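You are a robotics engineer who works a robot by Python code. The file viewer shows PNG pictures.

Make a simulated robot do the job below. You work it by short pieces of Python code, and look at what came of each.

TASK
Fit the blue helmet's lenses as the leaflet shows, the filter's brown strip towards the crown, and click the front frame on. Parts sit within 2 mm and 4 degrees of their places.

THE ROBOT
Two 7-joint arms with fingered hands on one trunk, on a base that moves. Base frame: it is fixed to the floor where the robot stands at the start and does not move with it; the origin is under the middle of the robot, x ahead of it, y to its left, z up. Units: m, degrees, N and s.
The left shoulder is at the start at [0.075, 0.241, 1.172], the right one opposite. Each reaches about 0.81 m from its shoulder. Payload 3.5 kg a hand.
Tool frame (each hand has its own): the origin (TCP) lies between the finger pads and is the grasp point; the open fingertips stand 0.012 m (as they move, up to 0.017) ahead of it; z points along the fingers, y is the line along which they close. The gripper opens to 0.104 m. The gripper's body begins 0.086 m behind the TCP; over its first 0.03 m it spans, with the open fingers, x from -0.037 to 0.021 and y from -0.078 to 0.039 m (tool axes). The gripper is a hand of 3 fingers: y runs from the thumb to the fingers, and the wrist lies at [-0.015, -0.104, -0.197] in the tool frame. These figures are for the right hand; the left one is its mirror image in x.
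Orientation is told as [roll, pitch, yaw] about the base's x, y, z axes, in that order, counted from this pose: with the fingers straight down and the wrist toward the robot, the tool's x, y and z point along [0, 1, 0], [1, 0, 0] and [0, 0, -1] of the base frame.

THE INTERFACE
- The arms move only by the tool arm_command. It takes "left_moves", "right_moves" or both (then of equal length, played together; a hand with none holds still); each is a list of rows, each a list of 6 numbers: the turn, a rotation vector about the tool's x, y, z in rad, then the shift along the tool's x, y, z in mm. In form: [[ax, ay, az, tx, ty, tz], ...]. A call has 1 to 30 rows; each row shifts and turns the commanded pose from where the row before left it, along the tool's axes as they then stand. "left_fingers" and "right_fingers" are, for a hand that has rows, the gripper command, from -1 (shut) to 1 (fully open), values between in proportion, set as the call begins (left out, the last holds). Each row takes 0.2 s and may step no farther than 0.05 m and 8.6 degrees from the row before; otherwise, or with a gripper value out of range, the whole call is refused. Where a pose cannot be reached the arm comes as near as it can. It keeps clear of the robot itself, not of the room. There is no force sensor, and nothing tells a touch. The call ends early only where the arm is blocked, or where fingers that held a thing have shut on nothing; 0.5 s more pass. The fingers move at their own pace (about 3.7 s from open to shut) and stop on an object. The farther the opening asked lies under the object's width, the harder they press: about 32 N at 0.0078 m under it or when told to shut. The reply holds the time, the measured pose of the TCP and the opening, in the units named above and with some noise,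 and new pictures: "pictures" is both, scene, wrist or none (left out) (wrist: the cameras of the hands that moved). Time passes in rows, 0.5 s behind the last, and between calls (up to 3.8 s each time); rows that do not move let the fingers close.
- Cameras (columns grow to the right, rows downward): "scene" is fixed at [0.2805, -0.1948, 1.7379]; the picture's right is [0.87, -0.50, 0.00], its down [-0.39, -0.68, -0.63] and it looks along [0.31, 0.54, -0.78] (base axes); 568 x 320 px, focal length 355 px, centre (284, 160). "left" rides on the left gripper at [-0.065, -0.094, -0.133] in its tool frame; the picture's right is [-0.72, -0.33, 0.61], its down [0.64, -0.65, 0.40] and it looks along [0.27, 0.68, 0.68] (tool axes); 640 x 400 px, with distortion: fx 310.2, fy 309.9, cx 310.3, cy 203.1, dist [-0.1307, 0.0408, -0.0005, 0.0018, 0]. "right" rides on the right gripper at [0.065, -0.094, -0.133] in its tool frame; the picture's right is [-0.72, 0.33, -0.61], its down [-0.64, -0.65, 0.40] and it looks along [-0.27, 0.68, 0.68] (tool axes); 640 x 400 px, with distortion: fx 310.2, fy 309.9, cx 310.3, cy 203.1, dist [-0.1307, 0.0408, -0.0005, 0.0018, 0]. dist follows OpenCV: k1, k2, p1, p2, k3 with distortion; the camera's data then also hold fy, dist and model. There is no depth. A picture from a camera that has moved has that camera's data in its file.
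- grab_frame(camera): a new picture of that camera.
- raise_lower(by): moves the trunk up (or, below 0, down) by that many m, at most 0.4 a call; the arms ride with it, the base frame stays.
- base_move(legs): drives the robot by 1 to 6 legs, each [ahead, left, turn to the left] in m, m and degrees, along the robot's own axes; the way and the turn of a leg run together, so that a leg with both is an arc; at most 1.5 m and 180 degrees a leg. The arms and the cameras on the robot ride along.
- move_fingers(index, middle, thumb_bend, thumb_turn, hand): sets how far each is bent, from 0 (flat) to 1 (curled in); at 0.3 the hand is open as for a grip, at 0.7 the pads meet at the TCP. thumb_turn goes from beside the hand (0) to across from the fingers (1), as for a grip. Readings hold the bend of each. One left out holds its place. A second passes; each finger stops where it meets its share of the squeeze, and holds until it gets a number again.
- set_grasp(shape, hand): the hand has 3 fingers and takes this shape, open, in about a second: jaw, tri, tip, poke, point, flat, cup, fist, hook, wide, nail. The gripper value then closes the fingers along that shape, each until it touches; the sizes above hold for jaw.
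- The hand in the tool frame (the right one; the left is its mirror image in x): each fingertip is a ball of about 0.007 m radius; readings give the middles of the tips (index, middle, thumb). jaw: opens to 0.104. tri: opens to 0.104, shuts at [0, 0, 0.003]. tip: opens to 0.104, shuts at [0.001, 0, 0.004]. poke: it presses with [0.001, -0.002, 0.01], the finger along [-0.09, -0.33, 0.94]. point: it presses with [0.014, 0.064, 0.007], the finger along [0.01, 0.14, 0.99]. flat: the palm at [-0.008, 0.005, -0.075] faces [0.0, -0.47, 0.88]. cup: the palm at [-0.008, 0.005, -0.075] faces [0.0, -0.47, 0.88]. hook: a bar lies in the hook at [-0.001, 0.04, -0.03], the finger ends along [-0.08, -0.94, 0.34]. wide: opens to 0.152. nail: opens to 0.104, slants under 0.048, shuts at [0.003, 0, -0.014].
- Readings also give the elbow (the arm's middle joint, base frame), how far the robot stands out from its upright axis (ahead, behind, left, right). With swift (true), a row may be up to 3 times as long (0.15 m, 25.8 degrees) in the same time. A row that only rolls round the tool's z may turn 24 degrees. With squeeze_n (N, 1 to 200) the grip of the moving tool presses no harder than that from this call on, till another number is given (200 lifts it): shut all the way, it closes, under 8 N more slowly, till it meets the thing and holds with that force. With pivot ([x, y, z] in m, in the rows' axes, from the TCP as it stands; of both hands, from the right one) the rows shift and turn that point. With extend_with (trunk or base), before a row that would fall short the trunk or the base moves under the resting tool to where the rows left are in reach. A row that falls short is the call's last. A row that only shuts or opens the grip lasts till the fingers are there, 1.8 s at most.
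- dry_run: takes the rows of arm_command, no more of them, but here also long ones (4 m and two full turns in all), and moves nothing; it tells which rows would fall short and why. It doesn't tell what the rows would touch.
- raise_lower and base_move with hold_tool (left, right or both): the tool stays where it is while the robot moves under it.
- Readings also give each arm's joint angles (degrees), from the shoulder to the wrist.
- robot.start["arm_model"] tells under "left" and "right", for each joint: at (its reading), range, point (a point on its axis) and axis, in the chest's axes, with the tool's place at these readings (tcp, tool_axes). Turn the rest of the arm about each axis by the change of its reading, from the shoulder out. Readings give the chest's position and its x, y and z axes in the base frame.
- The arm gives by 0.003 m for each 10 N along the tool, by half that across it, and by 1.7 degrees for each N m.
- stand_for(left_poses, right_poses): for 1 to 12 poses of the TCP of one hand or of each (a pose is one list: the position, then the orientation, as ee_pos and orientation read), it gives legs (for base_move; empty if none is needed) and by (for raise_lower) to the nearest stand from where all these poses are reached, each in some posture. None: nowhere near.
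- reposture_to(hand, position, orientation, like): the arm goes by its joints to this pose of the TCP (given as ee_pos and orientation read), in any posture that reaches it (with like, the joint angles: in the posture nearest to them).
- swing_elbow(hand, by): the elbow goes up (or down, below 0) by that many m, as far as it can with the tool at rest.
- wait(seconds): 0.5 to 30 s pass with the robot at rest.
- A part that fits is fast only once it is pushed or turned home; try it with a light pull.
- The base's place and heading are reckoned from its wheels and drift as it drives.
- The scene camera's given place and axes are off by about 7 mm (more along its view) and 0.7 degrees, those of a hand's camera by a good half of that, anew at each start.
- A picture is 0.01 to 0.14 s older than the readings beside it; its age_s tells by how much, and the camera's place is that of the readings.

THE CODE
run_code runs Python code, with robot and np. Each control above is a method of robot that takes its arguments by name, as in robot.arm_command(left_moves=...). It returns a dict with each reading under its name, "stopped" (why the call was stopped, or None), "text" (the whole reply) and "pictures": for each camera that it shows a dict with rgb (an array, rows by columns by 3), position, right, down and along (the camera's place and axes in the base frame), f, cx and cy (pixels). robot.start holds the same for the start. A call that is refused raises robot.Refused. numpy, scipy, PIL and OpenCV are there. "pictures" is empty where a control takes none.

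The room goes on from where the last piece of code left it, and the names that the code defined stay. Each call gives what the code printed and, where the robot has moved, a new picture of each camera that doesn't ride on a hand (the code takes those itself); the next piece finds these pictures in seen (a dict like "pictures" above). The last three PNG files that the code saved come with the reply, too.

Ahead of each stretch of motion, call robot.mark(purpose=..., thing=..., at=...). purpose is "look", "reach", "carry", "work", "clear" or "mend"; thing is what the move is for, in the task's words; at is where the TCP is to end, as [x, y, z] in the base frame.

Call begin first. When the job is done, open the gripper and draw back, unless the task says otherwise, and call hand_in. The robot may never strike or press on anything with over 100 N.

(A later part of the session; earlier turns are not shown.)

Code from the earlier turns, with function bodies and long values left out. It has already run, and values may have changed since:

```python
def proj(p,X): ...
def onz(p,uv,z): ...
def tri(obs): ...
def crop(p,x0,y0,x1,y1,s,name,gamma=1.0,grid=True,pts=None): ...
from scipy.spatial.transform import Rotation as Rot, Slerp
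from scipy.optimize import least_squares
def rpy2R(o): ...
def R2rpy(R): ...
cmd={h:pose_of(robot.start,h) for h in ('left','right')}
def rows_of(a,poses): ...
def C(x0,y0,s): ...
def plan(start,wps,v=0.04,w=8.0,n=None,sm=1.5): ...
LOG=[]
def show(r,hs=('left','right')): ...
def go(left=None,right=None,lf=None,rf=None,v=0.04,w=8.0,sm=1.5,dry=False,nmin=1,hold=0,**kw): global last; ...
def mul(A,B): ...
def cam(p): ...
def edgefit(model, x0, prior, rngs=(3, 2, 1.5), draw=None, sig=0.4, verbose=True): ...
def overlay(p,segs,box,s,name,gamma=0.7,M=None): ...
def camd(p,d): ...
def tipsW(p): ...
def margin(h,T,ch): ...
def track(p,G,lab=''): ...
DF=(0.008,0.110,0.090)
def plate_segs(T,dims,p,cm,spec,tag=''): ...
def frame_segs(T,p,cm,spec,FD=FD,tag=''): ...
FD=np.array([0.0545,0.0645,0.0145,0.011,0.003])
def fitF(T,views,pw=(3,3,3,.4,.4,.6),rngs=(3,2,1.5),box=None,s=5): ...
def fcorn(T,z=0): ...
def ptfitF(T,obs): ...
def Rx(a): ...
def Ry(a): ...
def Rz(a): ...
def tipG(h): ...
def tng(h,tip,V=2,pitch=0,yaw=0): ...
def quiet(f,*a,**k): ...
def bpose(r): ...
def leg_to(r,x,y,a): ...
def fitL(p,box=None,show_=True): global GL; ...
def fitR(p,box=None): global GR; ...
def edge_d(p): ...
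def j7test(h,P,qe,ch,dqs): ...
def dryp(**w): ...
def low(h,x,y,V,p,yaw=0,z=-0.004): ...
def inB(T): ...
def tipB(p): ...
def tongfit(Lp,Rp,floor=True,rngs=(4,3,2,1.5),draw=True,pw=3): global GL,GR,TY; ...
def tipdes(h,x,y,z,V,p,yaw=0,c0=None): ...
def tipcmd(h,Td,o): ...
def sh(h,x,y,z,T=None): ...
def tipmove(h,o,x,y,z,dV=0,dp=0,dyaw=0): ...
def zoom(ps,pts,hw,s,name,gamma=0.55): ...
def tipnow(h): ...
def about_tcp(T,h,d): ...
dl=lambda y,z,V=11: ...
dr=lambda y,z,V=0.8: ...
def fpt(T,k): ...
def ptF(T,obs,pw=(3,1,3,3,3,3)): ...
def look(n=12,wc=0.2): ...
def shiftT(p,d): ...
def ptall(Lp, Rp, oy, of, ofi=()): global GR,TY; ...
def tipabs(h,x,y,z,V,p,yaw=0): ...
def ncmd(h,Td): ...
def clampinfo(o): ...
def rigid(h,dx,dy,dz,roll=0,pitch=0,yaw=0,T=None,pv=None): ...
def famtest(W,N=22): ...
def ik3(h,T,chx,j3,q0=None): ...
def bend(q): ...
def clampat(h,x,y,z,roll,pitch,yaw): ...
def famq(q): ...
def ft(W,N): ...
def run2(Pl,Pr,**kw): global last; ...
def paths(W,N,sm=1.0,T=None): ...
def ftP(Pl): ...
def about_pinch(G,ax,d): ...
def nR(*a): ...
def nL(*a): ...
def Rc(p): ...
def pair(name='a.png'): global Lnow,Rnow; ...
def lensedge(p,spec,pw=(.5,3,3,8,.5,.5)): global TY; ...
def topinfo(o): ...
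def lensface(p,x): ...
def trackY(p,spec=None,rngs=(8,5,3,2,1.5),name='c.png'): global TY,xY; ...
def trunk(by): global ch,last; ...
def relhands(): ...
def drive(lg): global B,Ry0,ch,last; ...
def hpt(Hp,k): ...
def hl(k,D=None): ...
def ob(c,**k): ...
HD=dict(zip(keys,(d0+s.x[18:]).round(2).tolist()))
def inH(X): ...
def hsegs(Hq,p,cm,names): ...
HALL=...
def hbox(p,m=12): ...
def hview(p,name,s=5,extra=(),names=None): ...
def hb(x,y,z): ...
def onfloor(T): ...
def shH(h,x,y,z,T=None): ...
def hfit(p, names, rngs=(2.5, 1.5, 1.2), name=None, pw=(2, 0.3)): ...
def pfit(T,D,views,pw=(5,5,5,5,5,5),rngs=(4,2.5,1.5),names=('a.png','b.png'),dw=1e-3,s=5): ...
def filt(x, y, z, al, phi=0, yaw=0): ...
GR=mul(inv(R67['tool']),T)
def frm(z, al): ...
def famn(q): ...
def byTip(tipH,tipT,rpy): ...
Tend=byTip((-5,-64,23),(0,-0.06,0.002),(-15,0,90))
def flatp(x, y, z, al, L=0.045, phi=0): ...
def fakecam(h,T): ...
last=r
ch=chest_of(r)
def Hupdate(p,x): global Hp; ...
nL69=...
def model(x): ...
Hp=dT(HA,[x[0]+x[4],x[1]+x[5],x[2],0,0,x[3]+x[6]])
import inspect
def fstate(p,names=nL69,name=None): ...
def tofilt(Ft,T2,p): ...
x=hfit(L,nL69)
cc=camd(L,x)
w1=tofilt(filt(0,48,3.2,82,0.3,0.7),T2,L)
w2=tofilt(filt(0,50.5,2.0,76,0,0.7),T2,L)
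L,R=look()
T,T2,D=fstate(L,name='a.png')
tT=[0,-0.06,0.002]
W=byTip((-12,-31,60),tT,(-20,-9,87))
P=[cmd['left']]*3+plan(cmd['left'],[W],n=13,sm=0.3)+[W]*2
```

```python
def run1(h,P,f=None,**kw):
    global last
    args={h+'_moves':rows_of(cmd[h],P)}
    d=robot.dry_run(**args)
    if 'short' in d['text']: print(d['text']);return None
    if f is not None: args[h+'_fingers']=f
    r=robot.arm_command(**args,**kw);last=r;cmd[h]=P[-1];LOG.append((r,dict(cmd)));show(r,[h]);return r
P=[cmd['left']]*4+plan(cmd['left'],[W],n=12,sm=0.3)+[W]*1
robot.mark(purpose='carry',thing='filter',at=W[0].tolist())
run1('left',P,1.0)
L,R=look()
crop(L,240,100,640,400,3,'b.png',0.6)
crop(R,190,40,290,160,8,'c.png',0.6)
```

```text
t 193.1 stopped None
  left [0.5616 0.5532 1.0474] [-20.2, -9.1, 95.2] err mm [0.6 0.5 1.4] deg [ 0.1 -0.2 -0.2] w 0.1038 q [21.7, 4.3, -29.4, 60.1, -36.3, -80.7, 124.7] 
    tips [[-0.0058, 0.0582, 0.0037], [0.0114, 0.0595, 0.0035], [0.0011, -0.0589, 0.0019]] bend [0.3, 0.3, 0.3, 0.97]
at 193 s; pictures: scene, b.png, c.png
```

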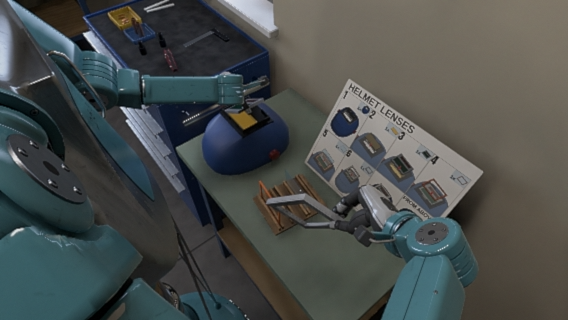

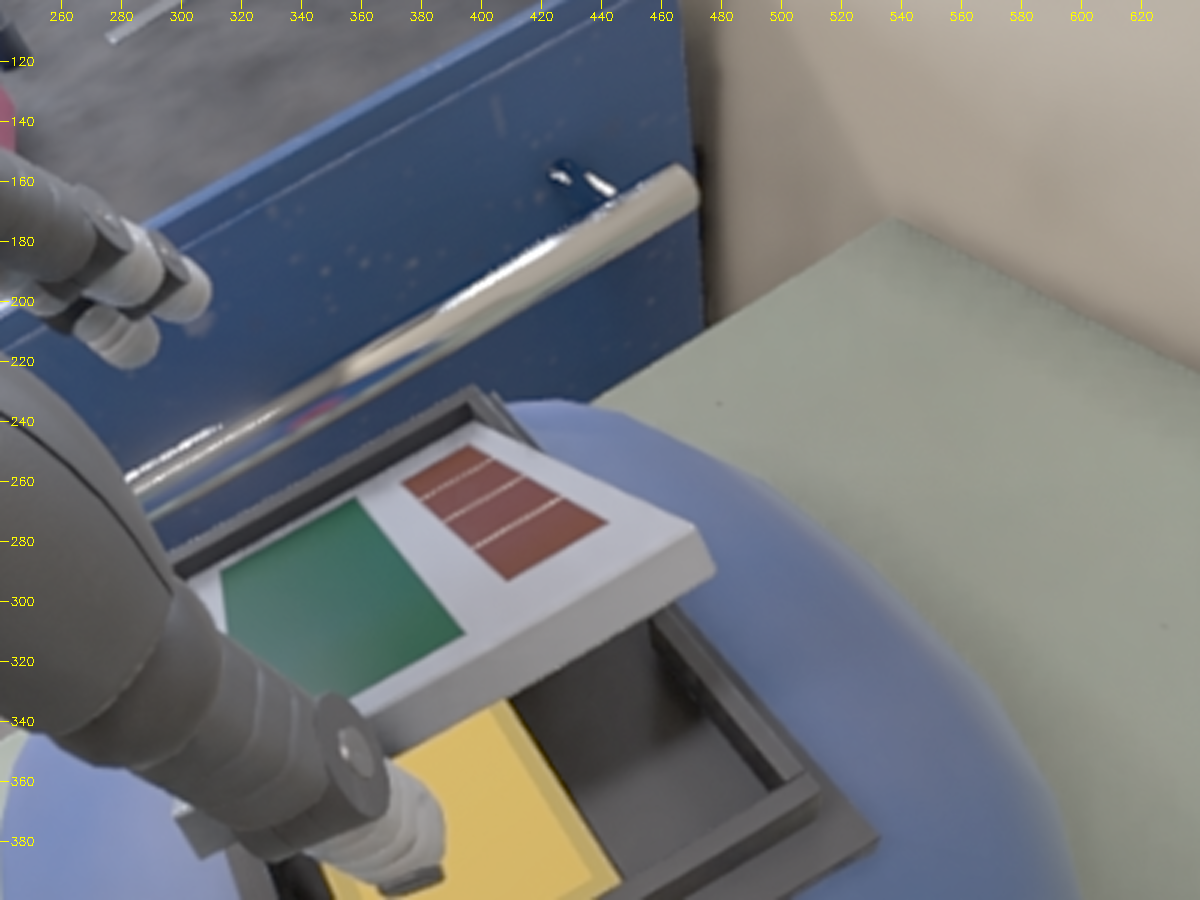

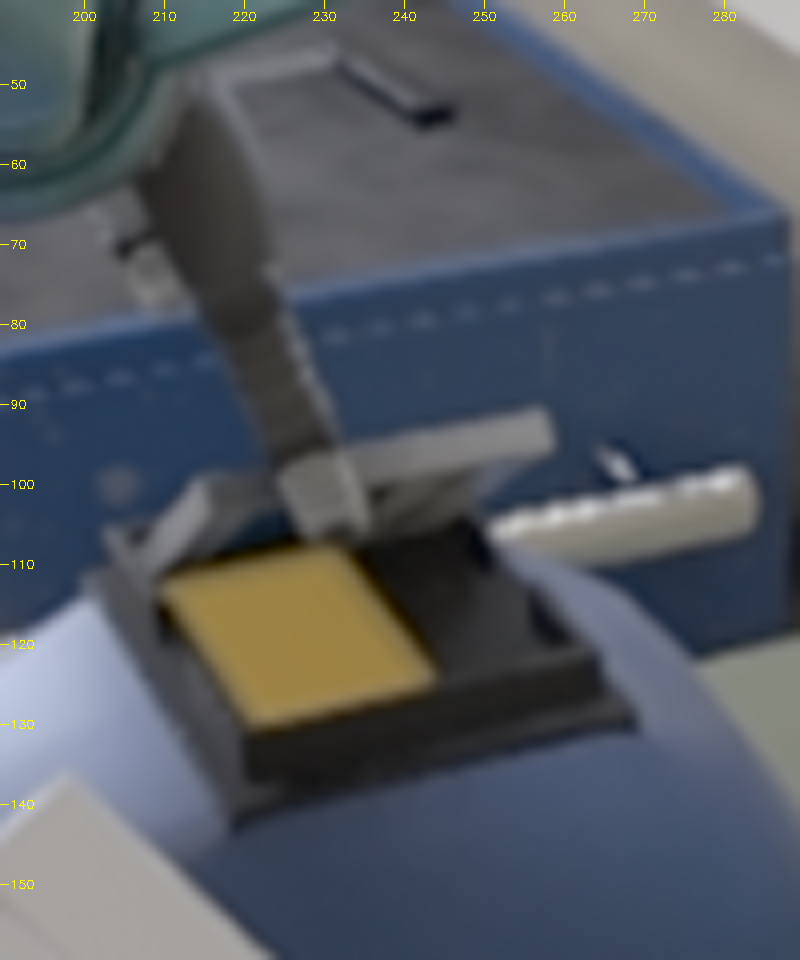

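```python
print(HD,HALL)
crop(L,280,210,560,400,5,'b.png',0.6)
hview(R,'c.png',8)
```

```text
{'ix': np.float64(45.89579218059009), 'iy': np.float64(56.133095339411454), 't': np.float64(2.8412321372469203), 'h': np.float64(14.108533314297869), 'nw': 16.24, 'fx': np.float64(56.68342618680125), 'fy': np.float64(66.82214851411402), 'r1': 13.91, 'r0': -38.44, 'ry': 54.23, 'w1': 8.56, 'w0': -33.01, 'wy': 47.67, 'rd': 2.17} [('fl_F_L', 'fl_F_R', 0, 1), ('fl_F_R', 'fl_N_R', 0, 1), ('fl_N_R', 'fl_N_L', 0, 1), ('fl_N_L', 'fl_F_L', 0, 1), ('re_F_L', 're_F_R', 0, 1), ('re_F_R', 're_N_R', 0, 1), ('re_N_R', 're_N_L', 0, 1), ('re_N_L', 're_F_L', 0, 1), ('wi_F_L', 'wi_F_R', 0, 1), ('wi_F_R', 'wi_N_R', 0, 1), ('wi_N_R', 'wi_N_L', 0, 1), ('wi_N_L', 'wi_F_L', 0, 1), ('ti_F_L', 'ti_N_L', 0, 1), ('ti_F_R', 'ti_N_R', 0, 1), ('to_F_L', 'to_N_L', 0, 1), ('to_F_R', 'to_N_R', 0, 1), ('ti_F_L', 'nti_F_L', 0, 1), ('ti_N_L', 'nti_N_L', 0, 1), ('ti_F_R', 'nti_F_R', 0, 1), ('ti_N_R', 'nti_N_R', 0, 1), ('to_F_L', 'nto_F_L', 0, 1), ('to_N_L', 'nto_N_L', 0, 1), ('to_F_R', 'nto_F_R', 0, 1), ('to_N_R', 'nto_N_R', 0, 1)]
c.png (np.int64(187), np.int64(89), np.int64(282), np.int64(157))
at 193 s; pictures: b.png, c.png
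```

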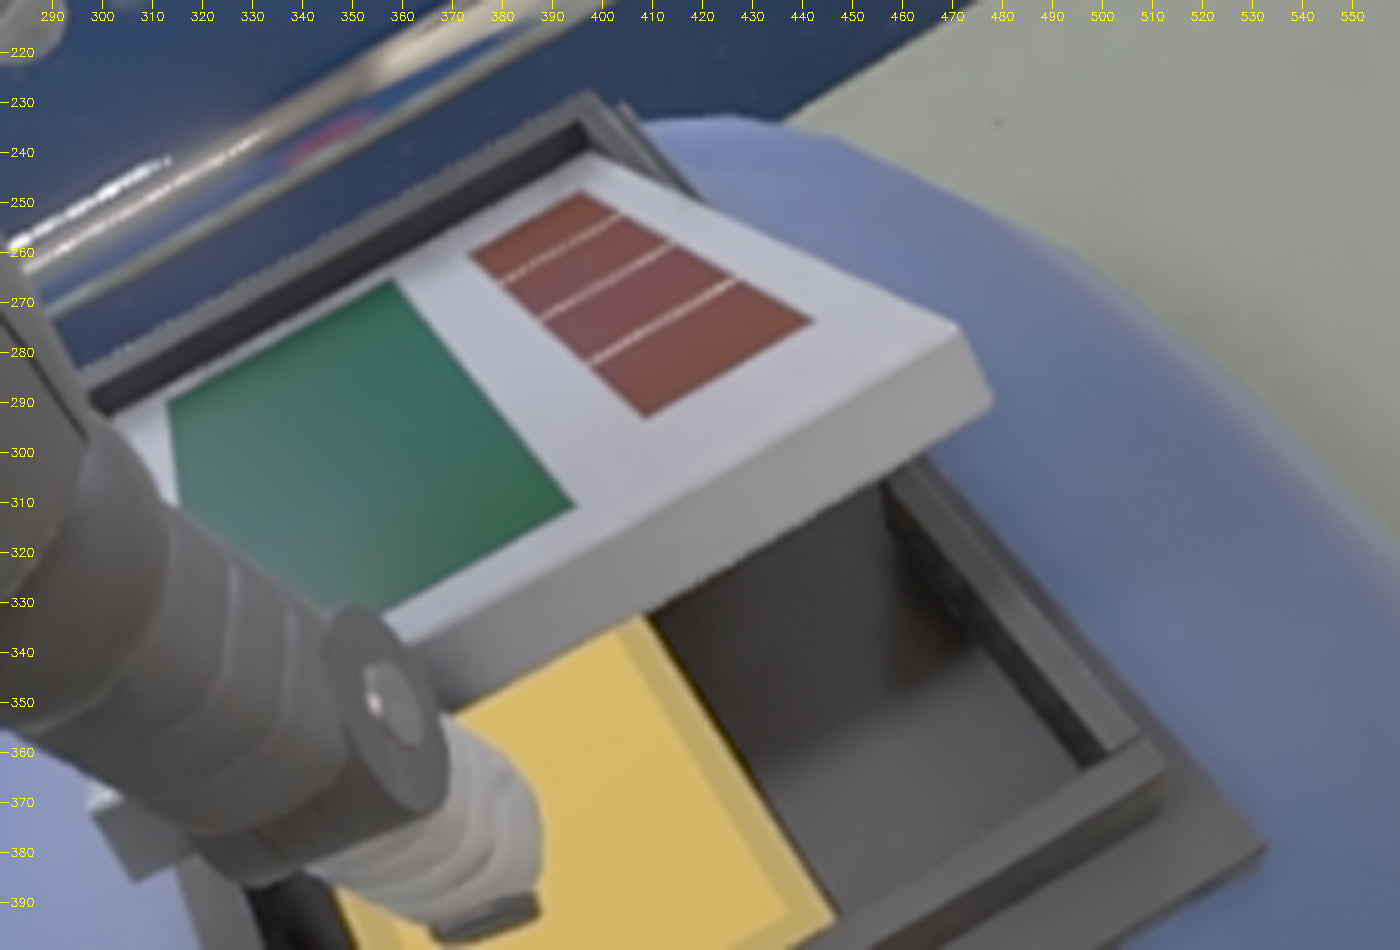

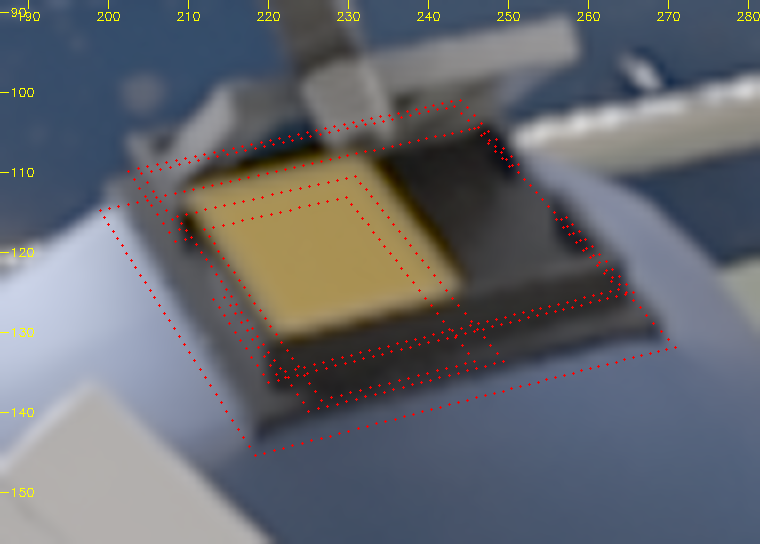

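```python
c=C(280,210,5)
pts={'to_F_L':c(588,90),'ti_F_L':c(583,120),'fl_F_L':c(623,102),'fl_F_R':c(1269,845),'to_F_R':c(1166,763),'ti_F_R':c(1110,752),'bo_F_R':c(1160,812)}
Hp_a=Hp
def Hmv(x,H0=None):
    H0=Hp if H0 is None else H0
    return (H0[0]+H0[1]@np.array(x[:3])/1e3,H0[1]@Rot.from_rotvec(x[3:6],degrees=True).as_matrix())
def Hpts(p,pts,pw=(100,100,2,.3,.3,30),cm=None):
    cm=cam(p) if cm is None else cm
    def f(x):
        Hq=Hmv(x);return np.r_[np.concatenate([proj(cm,Hq[0]+Hq[1]@hl(k))[0]-np.array(v) for k,v in pts.items()])/0.6,x/np.array(pw)]
    s=least_squares(f,np.zeros(6));print('pts',s.x.round(2),'res',(s.fun[:-6]*.6).round(1));return s.x
def Hedge(p,names,x0=np.zeros(6),pw=(100,100,2,.3,.3,30),name=None,cm=None,rngs=(2.5,1.5,1.2)):
    cm=cam(p) if cm is None else cm
    model=lambda x:hsegs(Hmv(x),p,cm,names)
    x,sd,M=edgefit(model,x0,lambda x:x/np.array(pw),rngs,verbose=False);print('holder moved',x.round(2),'sd',sd.round(2),[len(m) for m in M])
    if name:
        uv=proj(cm,[Hmv(x)[0]+Hmv(x)[1]@hl(k) for k in ('fl_F_L','fl_F_R','fl_N_L','fl_N_R')]);a=np.clip(uv.min(0)-14,0,[640,400]).astype(int);b=np.clip(uv.max(0)+14,0,[640,400]).astype(int)
        overlay(p,model(x),(a[0],a[1],b[0],b[1]),5,name,gamma=0.5,M=M)
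    return x
x=Hpts(L,pts);x2=Hpts(L,pts,(100,100,100,30,30,30))
nL70=[('fl_F_L','fl_F_R',0.6,0.97),('fl_F_R','fl_N_R',0.03,0.2),('to_F_L','to_N_L',0.05,0.85),('ti_F_L','ti_N_L',0.05,0.85),('ti_F_R','nti_F_R',0.1,0.9),('bi_F_R','nbi_F_R',0.25,0.9),('to_F_R','to_N_R',0.05,0.45),('ti_F_R','ti_N_R',0.03,0.4)]
x=Hedge(L,nL70,x,name='a.png');x2=Hedge(L,nL70,x,(100,100,100,30,30,30))
```

```text
pts [ 4.81 17.76  0.06 -0.31  0.05 -1.08] res [ 0.2  1.1 -0.1 -0.9 -0.1 -0.5  0.6 -1.1 -0.9  0.6  1.7  0.8 -1.4 -0.2]
pts [ 4.04 17.13  2.97 -1.72  0.78 -1.44] res [ 0.2  1.1 -0.2 -1.1  0.1  0.   1.1 -0.5 -1.1  0.1  1.3  0.2 -1.4  0.1]
holder moved [ 4.27 17.69 -0.55  0.09  0.15 -0.82] sd [0.28 0.26 0.48 0.22 0.24 0.24] [45, 13, 1, 47, 29, 18, 26, 27]
holder moved [ 4.27 17.76  0.27  0.84  0.74 -0.81] sd [0.35 0.33 0.64 0.34 0.42 0.27] [45, 13, 49, 33, 29, 19, 26, 24]
at 193 s; pictures: a.png
```

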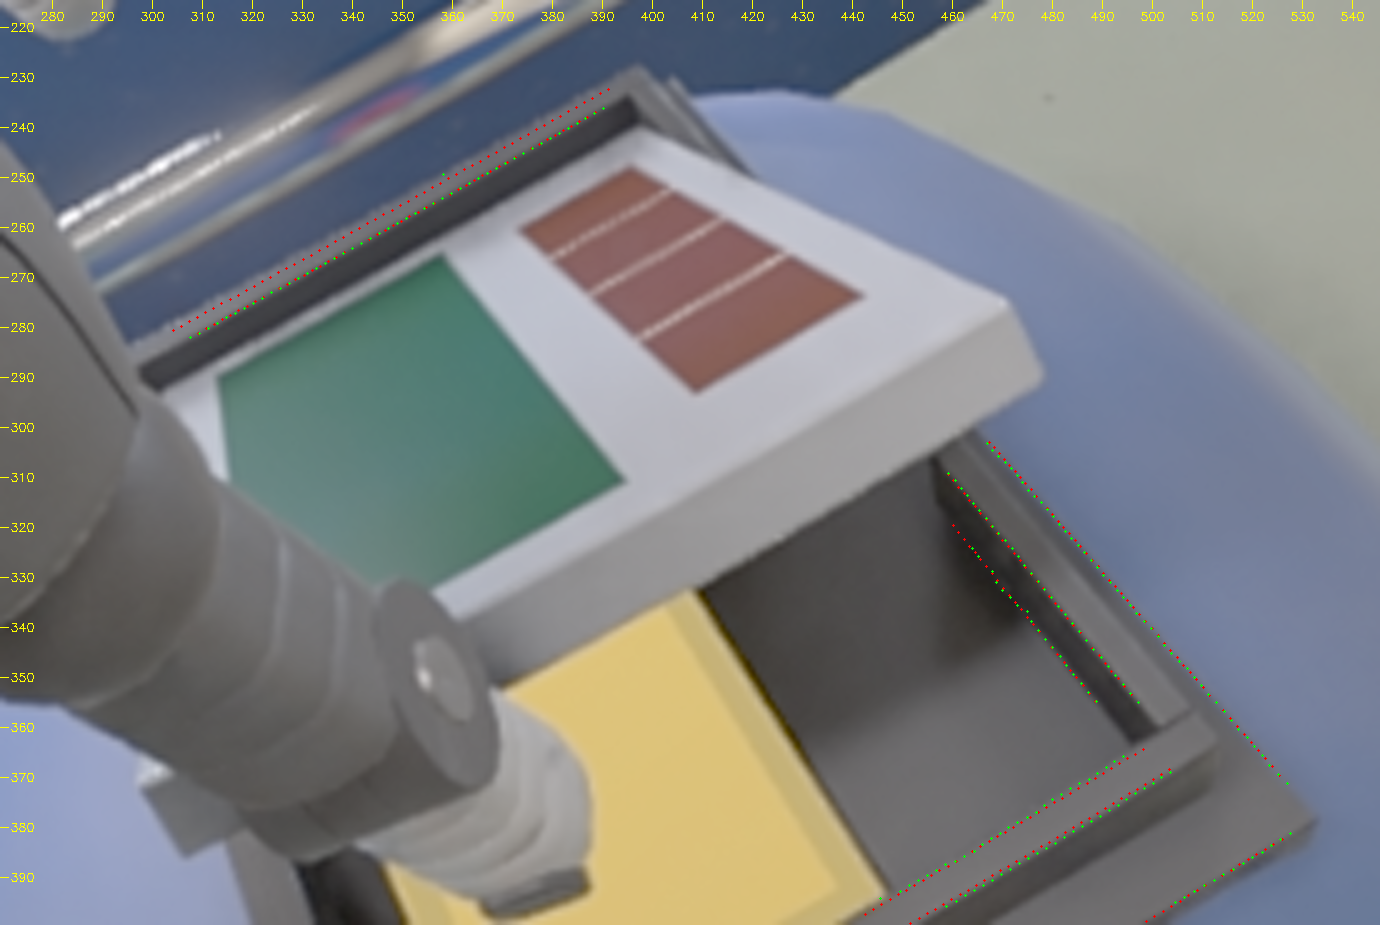

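```python
Hp=Hmv([4.3,17.7,-0.5,0,0,-0.8],Hp_a)
def fcor(F,n,w,u): return F[0]+F[1]@np.array([n*DF[0]/2,w*DF[1]/2,u*DF[2]/2])
print(DF)
fp={(1,1,1):c(957,324),(-1,1,1):c(996,403),(1,-1,1):c(597,152),(-1,1,-1):c(135,883),(1,1,-1):c(88,800)}
def ffit(p,fp,x0):
    def f(x):
        F=filt(x[0],x[1],4*np.cos(np.radians(x[2])),x[2],0,x[3]);return np.concatenate([proj(cam(p),fcor(F,*k))[0]-np.array(v) for k,v in fp.items()])
    s=least_squares(f,x0);x=s.x;F=filt(x[0],x[1],4*np.cos(np.radians(x[2])),x[2],0,x[3]);print(x.round(1),s.fun.round(1))
    print('end inner',inH(fcor(F,-1,1,0)),'outer',inH(fcor(F,1,1,0)),'foot inner',inH(fcor(F,-1,-1,0)),'outer',inH(fcor(F,1,-1,0)),'thumb',inH(tipsW(p)[2]));return F
F=ffit(L,fp,[0,53,37,0])
print('edge in tool',((fcor(F,-1,1,-0.35)-L['tool'][0])@L['tool'][1]*1e3).round(1),((fcor(F,1,1,-0.35)-L['tool'][0])@L['tool'][1]*1e3).round(1))
```

```text
(0.008, 0.11, 0.09)
[ 1.9 54.5 35.1 -0.6] [ 1.3  0.2  0.5 -0.8 -0.9 -1.5 -1.2 -1.  -0.5  1.5]
end inner [  1.  -37.8  63.3] outer [  1.  -33.2  69.8] foot inner [ 1.9 52.2  0. ] outer [ 1.9 56.8  6.5] thumb [-17.  -47.   60.6]
edge in tool [ -1.  -49.1   1.5] [ -2.9 -43.6  -4. ]
at 193 s; pictures: none, as the robot has not moved
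```

```python
Ea=lambda a:np.array([0,56.8-8*np.sin(np.radians(a))-110*np.cos(np.radians(a)),110*np.sin(np.radians(a))])
als=35.1+(14.2-35.1)*np.array([0.06,0.18,0.33,0.5,0.66,0.81,0.93,1.0])
P=[shH('left',*(Ea(a)-Ea(35.1)+[0,0.6,-0.3])) for a in als]
robot.mark(purpose='carry',thing='filter',at=P[-1][0].tolist())
run1('left',P)
L,R=look()
print('thumb',inH(tipsW(L)))
crop(L,240,150,600,400,4,'b.png',0.6)
crop(R,190,60,290,160,8,'c.png',0.6)
```

```text
t 195.0 stopped None
  left [0.5622 0.5389 1.0103] [-20.2, -9.2, 95.2] err mm [-0.6 -0.5  0.9] deg [ 0.2 -0.2 -0.2] w 0.1014 q [25.1, 0.1, -30.7, 45.3, -38.9, -74.3, 132.4] 
    tips [[-0.0058, 0.0582, 0.0037], [0.0114, 0.0595, 0.0035], [-0.0007, -0.0594, 0.0015]] bend [0.3, 0.3, 0.32, 0.97]
thumb [[ -5.7  54.2  42.9]
 [-21.8  57.1  37.5]
 [-16.1 -61.6  24.5]]
at 195 s; pictures: scene, b.png, c.png
```

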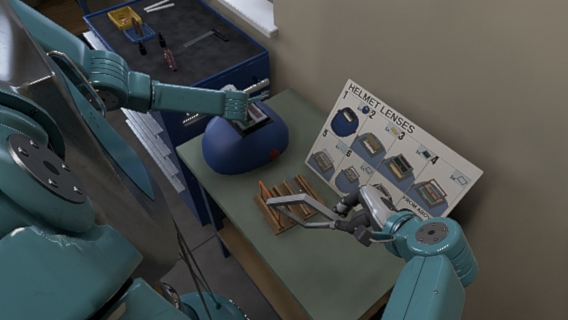

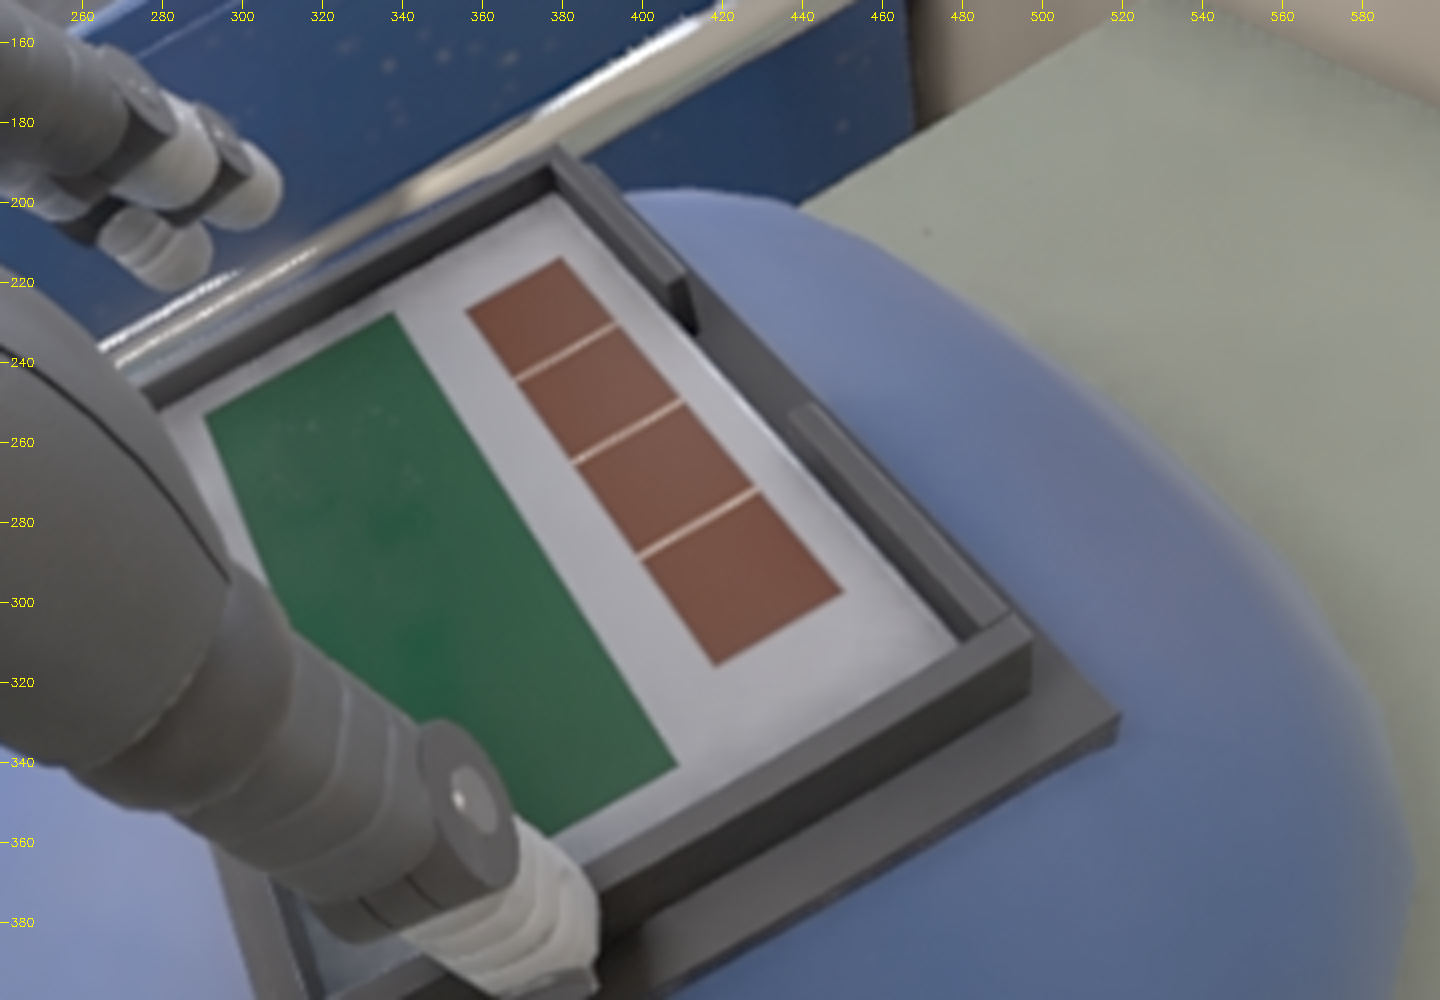

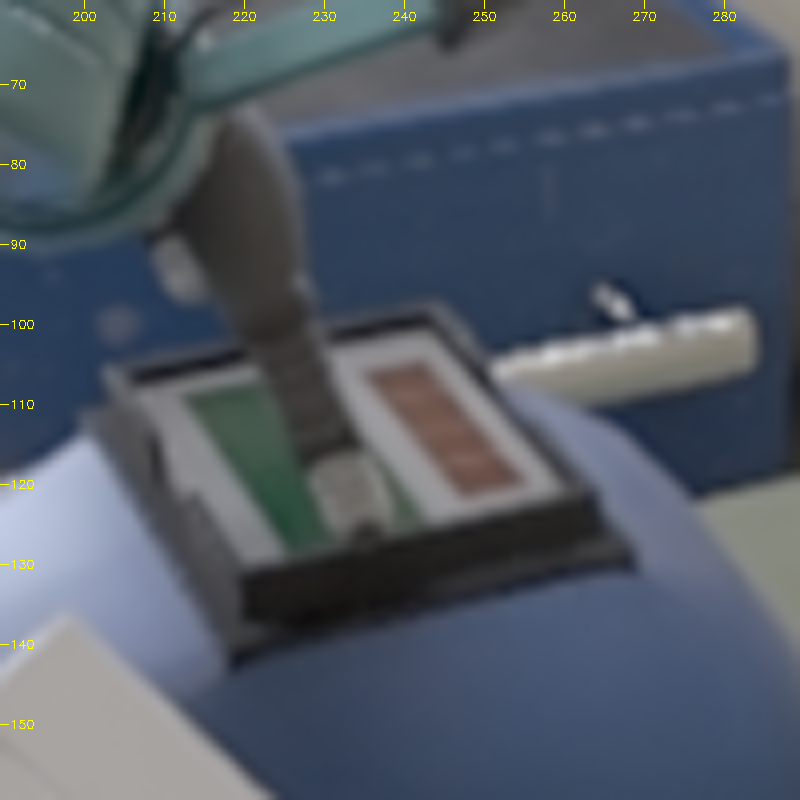

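```python
nL71=[('fl_F_L','fl_F_R',0.05,0.97),('fl_F_R','fl_N_R',0.03,0.5),('ti_F_L','ti_N_L',0.05,0.85),('ti_F_R','nti_F_R',0.1,0.9),('ti_F_L','nti_F_L',0.1,0.9),('to_F_R','to_N_R',0.05,0.55),('bo_F_R','bo_N_R',0.05,0.5),('ti_F_R','ti_N_R',0.08,0.55)]
x=Hedge(L,nL71,name='a.png')
c=C(240,150,4)
for nm,uv in (('strip FL',(562,257)),('strip NL',(464,310)),('strip FR',(845,591)),('strip NR',(715,668)),('win FL',(393,311)),('win NL',(203,416)),('win FR',(680,765)),('corner FL',(553,190))):
    print(nm,inH(onz(cam(L),c(*uv),Hp[0][2]+0.008)))
cR=C(190,60,8)
for nm,uv,uv2 in (('strip FL',(562,257),(420,361)),('strip NL',(464,310),(363,371)),('strip FR',(845,591),(527,482)),('strip NR',(715,668),(462,497)),('win NL',(203,416),(183,396))):
    r=tri([(cam(L),c(*uv)),(cam(R),cR(*uv2))]);print(nm,r)
crop(R,200,180,330,310,8,'b.png',0.6)
S=seen['scene'];Sb=np.mean([robot.grab_frame(camera='scene')['pictures']['scene']['rgb'].astype(np.float32) for i in range(16)],0);S=dict(S,f32=Sb)
crop(S,240,160,340,245,12,'c.png',0.6)
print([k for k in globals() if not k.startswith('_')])
```

```text
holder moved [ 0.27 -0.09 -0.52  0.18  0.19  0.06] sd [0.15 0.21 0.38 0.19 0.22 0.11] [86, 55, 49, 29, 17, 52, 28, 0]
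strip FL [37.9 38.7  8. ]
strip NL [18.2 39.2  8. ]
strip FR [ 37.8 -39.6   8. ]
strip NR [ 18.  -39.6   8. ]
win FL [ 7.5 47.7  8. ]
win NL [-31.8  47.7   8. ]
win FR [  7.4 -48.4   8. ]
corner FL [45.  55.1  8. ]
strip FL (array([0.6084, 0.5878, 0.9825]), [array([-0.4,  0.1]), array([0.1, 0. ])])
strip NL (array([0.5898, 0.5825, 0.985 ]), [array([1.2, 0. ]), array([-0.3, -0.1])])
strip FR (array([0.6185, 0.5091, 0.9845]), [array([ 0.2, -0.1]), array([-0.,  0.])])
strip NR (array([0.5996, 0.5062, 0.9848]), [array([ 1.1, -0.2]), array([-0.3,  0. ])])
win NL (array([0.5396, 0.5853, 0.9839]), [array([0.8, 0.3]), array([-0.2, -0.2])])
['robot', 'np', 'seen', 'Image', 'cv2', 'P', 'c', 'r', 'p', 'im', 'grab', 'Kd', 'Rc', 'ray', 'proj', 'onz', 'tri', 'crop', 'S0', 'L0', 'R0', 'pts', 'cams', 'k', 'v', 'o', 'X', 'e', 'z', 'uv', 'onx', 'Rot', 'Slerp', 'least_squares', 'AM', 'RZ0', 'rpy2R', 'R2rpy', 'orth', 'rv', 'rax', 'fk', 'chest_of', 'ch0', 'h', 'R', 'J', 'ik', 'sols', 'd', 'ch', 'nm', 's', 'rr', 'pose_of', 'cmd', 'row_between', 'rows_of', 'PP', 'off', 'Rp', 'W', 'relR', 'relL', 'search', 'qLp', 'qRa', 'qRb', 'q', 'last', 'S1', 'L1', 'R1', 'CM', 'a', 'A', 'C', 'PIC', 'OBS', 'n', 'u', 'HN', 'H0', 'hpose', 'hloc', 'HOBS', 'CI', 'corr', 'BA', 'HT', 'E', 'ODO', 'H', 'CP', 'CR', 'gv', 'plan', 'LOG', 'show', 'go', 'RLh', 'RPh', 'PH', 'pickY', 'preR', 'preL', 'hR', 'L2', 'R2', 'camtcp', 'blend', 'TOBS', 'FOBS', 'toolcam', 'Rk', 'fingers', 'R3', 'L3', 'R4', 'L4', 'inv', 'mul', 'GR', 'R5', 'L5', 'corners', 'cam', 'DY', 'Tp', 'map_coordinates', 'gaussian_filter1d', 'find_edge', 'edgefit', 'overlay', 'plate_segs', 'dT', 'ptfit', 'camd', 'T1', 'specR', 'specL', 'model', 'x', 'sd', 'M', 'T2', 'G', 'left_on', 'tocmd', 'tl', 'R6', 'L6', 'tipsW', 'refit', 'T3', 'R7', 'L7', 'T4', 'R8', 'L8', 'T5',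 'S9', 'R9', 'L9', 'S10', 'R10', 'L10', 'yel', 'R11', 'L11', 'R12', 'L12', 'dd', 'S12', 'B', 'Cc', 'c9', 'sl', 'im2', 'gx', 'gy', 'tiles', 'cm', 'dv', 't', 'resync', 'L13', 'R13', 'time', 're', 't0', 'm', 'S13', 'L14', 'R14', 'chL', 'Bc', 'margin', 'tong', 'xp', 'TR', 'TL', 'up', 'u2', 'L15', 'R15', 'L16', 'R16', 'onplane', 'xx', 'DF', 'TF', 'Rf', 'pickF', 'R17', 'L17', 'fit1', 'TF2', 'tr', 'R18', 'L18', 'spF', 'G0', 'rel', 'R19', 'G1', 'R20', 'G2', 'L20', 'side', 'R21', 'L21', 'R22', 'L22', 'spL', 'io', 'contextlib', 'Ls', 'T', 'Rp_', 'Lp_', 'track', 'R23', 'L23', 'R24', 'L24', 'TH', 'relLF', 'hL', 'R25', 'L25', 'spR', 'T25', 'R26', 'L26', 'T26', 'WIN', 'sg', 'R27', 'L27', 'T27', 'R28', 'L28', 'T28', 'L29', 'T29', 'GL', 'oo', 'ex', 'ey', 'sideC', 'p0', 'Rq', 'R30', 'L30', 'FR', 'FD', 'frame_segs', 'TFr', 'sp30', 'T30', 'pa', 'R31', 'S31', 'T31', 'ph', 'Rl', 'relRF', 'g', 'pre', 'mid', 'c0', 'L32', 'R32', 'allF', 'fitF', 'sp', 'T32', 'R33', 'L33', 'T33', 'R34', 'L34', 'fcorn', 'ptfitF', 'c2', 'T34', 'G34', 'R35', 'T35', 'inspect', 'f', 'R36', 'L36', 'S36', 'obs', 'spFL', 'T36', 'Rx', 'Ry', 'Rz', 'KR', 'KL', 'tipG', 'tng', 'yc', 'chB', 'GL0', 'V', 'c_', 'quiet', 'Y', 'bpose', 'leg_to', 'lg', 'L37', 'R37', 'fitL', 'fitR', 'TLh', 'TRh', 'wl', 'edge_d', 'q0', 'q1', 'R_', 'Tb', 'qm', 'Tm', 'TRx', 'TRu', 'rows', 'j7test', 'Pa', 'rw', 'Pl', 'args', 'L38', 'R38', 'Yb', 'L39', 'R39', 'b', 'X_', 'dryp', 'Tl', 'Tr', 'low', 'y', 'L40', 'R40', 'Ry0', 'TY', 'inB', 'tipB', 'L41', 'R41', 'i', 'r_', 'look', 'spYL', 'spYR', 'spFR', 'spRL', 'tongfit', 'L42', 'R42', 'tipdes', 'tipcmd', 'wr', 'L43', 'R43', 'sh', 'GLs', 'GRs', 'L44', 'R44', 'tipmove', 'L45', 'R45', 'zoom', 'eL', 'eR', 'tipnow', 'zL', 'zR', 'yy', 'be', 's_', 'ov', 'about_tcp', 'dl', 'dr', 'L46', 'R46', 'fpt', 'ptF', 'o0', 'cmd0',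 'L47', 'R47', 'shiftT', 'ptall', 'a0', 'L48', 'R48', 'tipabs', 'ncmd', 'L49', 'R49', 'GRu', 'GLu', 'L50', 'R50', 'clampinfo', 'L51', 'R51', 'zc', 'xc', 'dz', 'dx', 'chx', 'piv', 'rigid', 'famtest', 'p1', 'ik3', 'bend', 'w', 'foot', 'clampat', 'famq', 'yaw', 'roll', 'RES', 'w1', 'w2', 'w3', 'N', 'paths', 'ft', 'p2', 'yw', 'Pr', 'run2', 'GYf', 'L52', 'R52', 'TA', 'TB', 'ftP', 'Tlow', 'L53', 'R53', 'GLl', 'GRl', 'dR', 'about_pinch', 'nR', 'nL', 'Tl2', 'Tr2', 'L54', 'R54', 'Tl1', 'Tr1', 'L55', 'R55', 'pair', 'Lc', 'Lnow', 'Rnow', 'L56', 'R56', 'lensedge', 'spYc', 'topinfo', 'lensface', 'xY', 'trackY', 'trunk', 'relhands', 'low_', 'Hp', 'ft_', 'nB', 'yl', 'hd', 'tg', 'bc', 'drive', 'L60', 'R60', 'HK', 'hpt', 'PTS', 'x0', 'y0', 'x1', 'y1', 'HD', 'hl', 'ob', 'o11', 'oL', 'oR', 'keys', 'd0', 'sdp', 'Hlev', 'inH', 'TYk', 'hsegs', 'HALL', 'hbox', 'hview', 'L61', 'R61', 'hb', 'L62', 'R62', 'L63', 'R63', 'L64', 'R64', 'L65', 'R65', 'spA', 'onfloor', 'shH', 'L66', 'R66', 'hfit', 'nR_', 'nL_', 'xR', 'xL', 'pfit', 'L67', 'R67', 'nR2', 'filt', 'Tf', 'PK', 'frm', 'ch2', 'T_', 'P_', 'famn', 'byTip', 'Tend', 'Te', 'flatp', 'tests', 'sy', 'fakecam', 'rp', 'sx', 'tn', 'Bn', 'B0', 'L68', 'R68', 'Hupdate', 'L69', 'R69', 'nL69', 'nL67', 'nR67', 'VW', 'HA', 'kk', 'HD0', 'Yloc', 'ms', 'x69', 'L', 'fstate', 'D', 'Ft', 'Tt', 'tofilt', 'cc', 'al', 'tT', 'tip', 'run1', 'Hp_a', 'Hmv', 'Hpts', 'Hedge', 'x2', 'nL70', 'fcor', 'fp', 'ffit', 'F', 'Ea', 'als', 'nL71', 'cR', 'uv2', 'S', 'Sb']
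at 195 s; pictures: a.png, b.png, c.png
```

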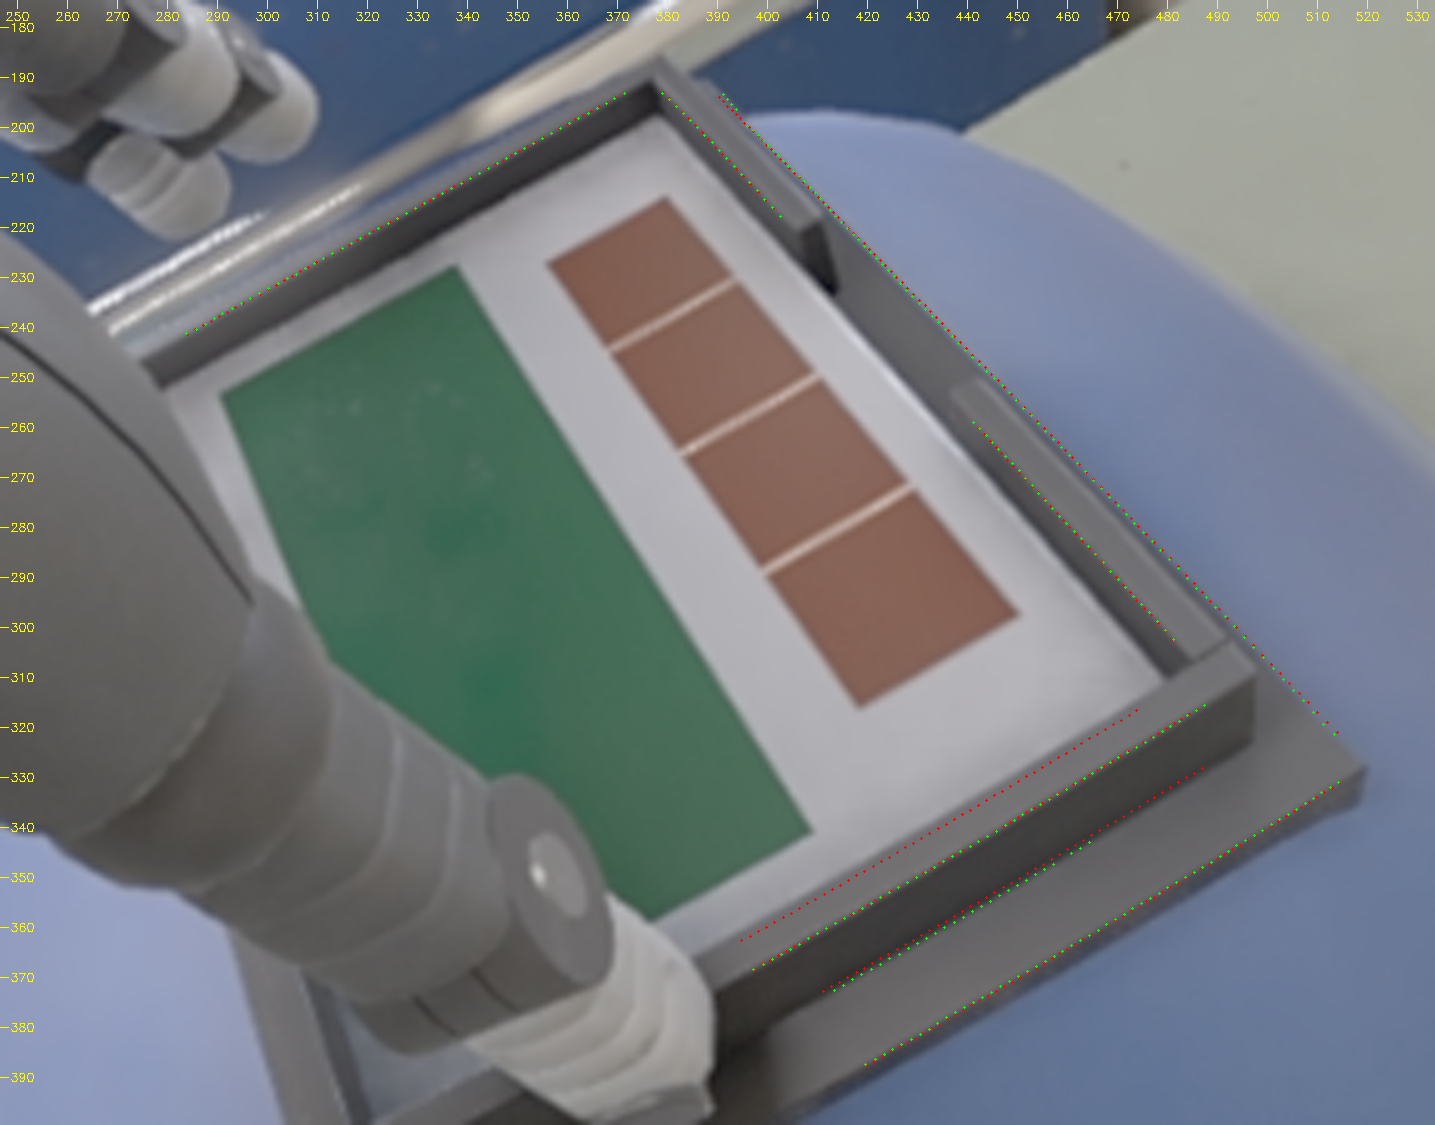

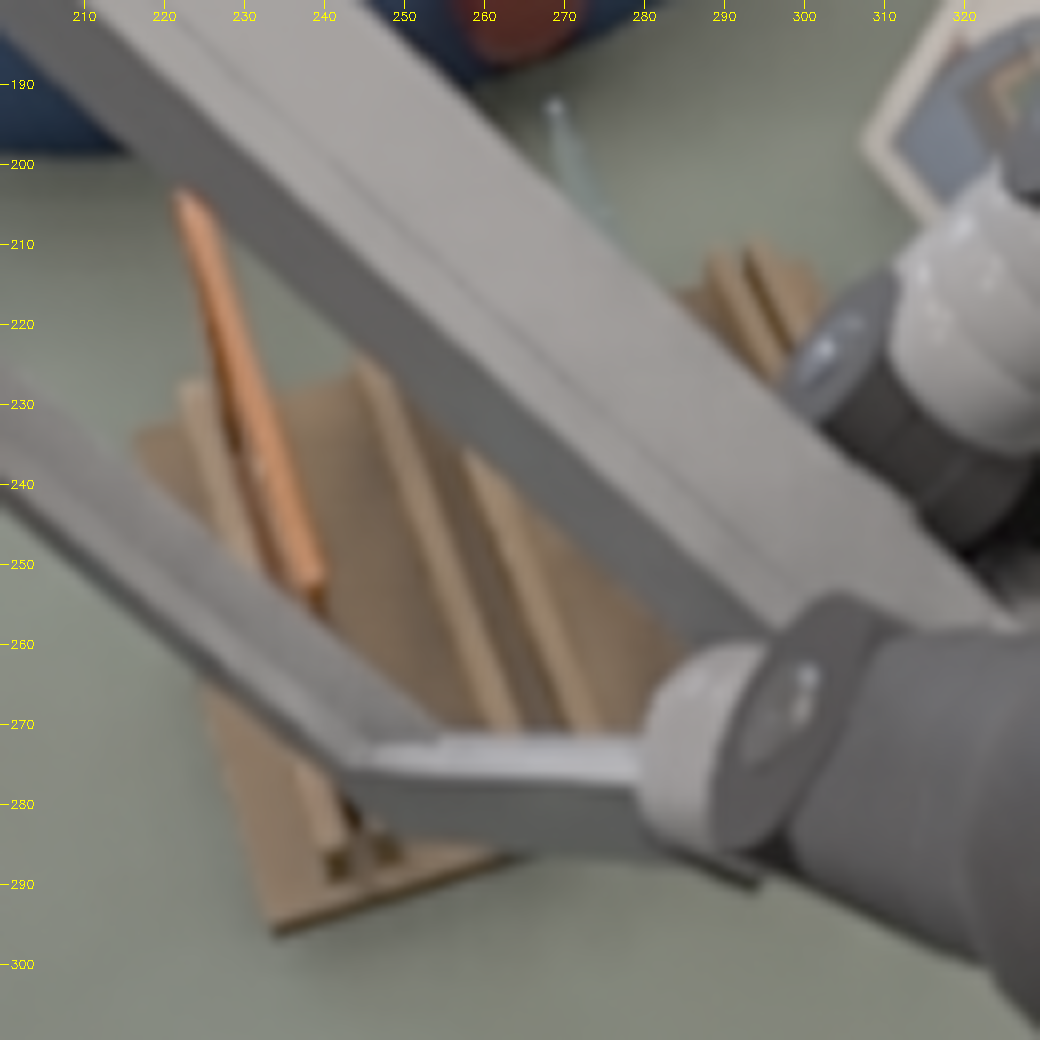

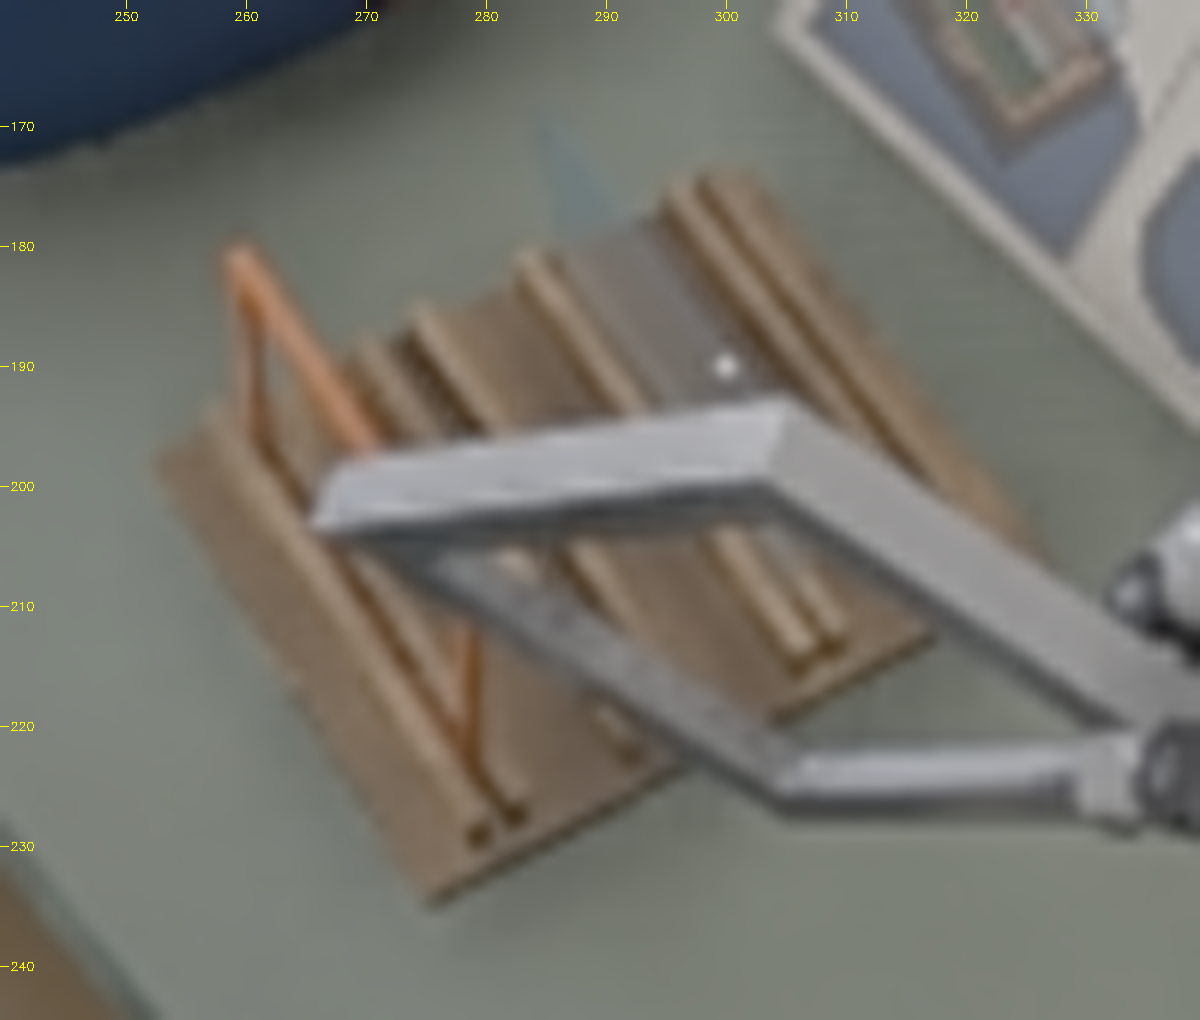

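```python
Hp=Hmv([0.27,-0.1,0,0,0,0.05])
gA=onz(cam(R),(223,203.5),0.947);gB=onz(cam(R),(238.5,252),0.947);print(gA,gB,np.linalg.norm(gA-gB))
print('clear',onz(cam(R),(269,192),0.947))
print(FD)
Tfr=mul(R['tool'],GR);print([ (Tfr[0]+Tfr[1]@np.array([0,a*.0645,b*.0545])).round(3) for a in(1,-1) for b in (1,-1)],Tfr[1].round(2))
print(ch,rpy2R((0,15,0)).round(2))
```

```text
[0.5078 0.32   0.947 ] [0.5086 0.2126 0.947 ] 0.10736981653526087
clear [0.5906 0.3227 0.947 ]
[0.0545 0.0645 0.0145 0.0118 0.003 ]
[array([0.425, 0.073, 1.098]), array([0.509, 0.139, 1.121]), array([ 0.46 , -0.005,  1.195]), array([0.544, 0.061, 1.218])] [[-0.58 -0.27 -0.77]
 [ 0.52  0.6  -0.6 ]
 [ 0.63 -0.75 -0.21]]
(array([0.1194, 0.2023, 1.5671]), array([[ 0.9869, -0.1612,  0.002 ],
       [ 0.1612,  0.9869,  0.0003],
       [-0.0021,  0.0001,  1.    ]])) [[ 0.    0.97 -0.26]
 [ 1.    0.    0.  ]
 [ 0.   -0.26 -0.97]]
at 195 s; pictures: none, as the robot has not moved
```

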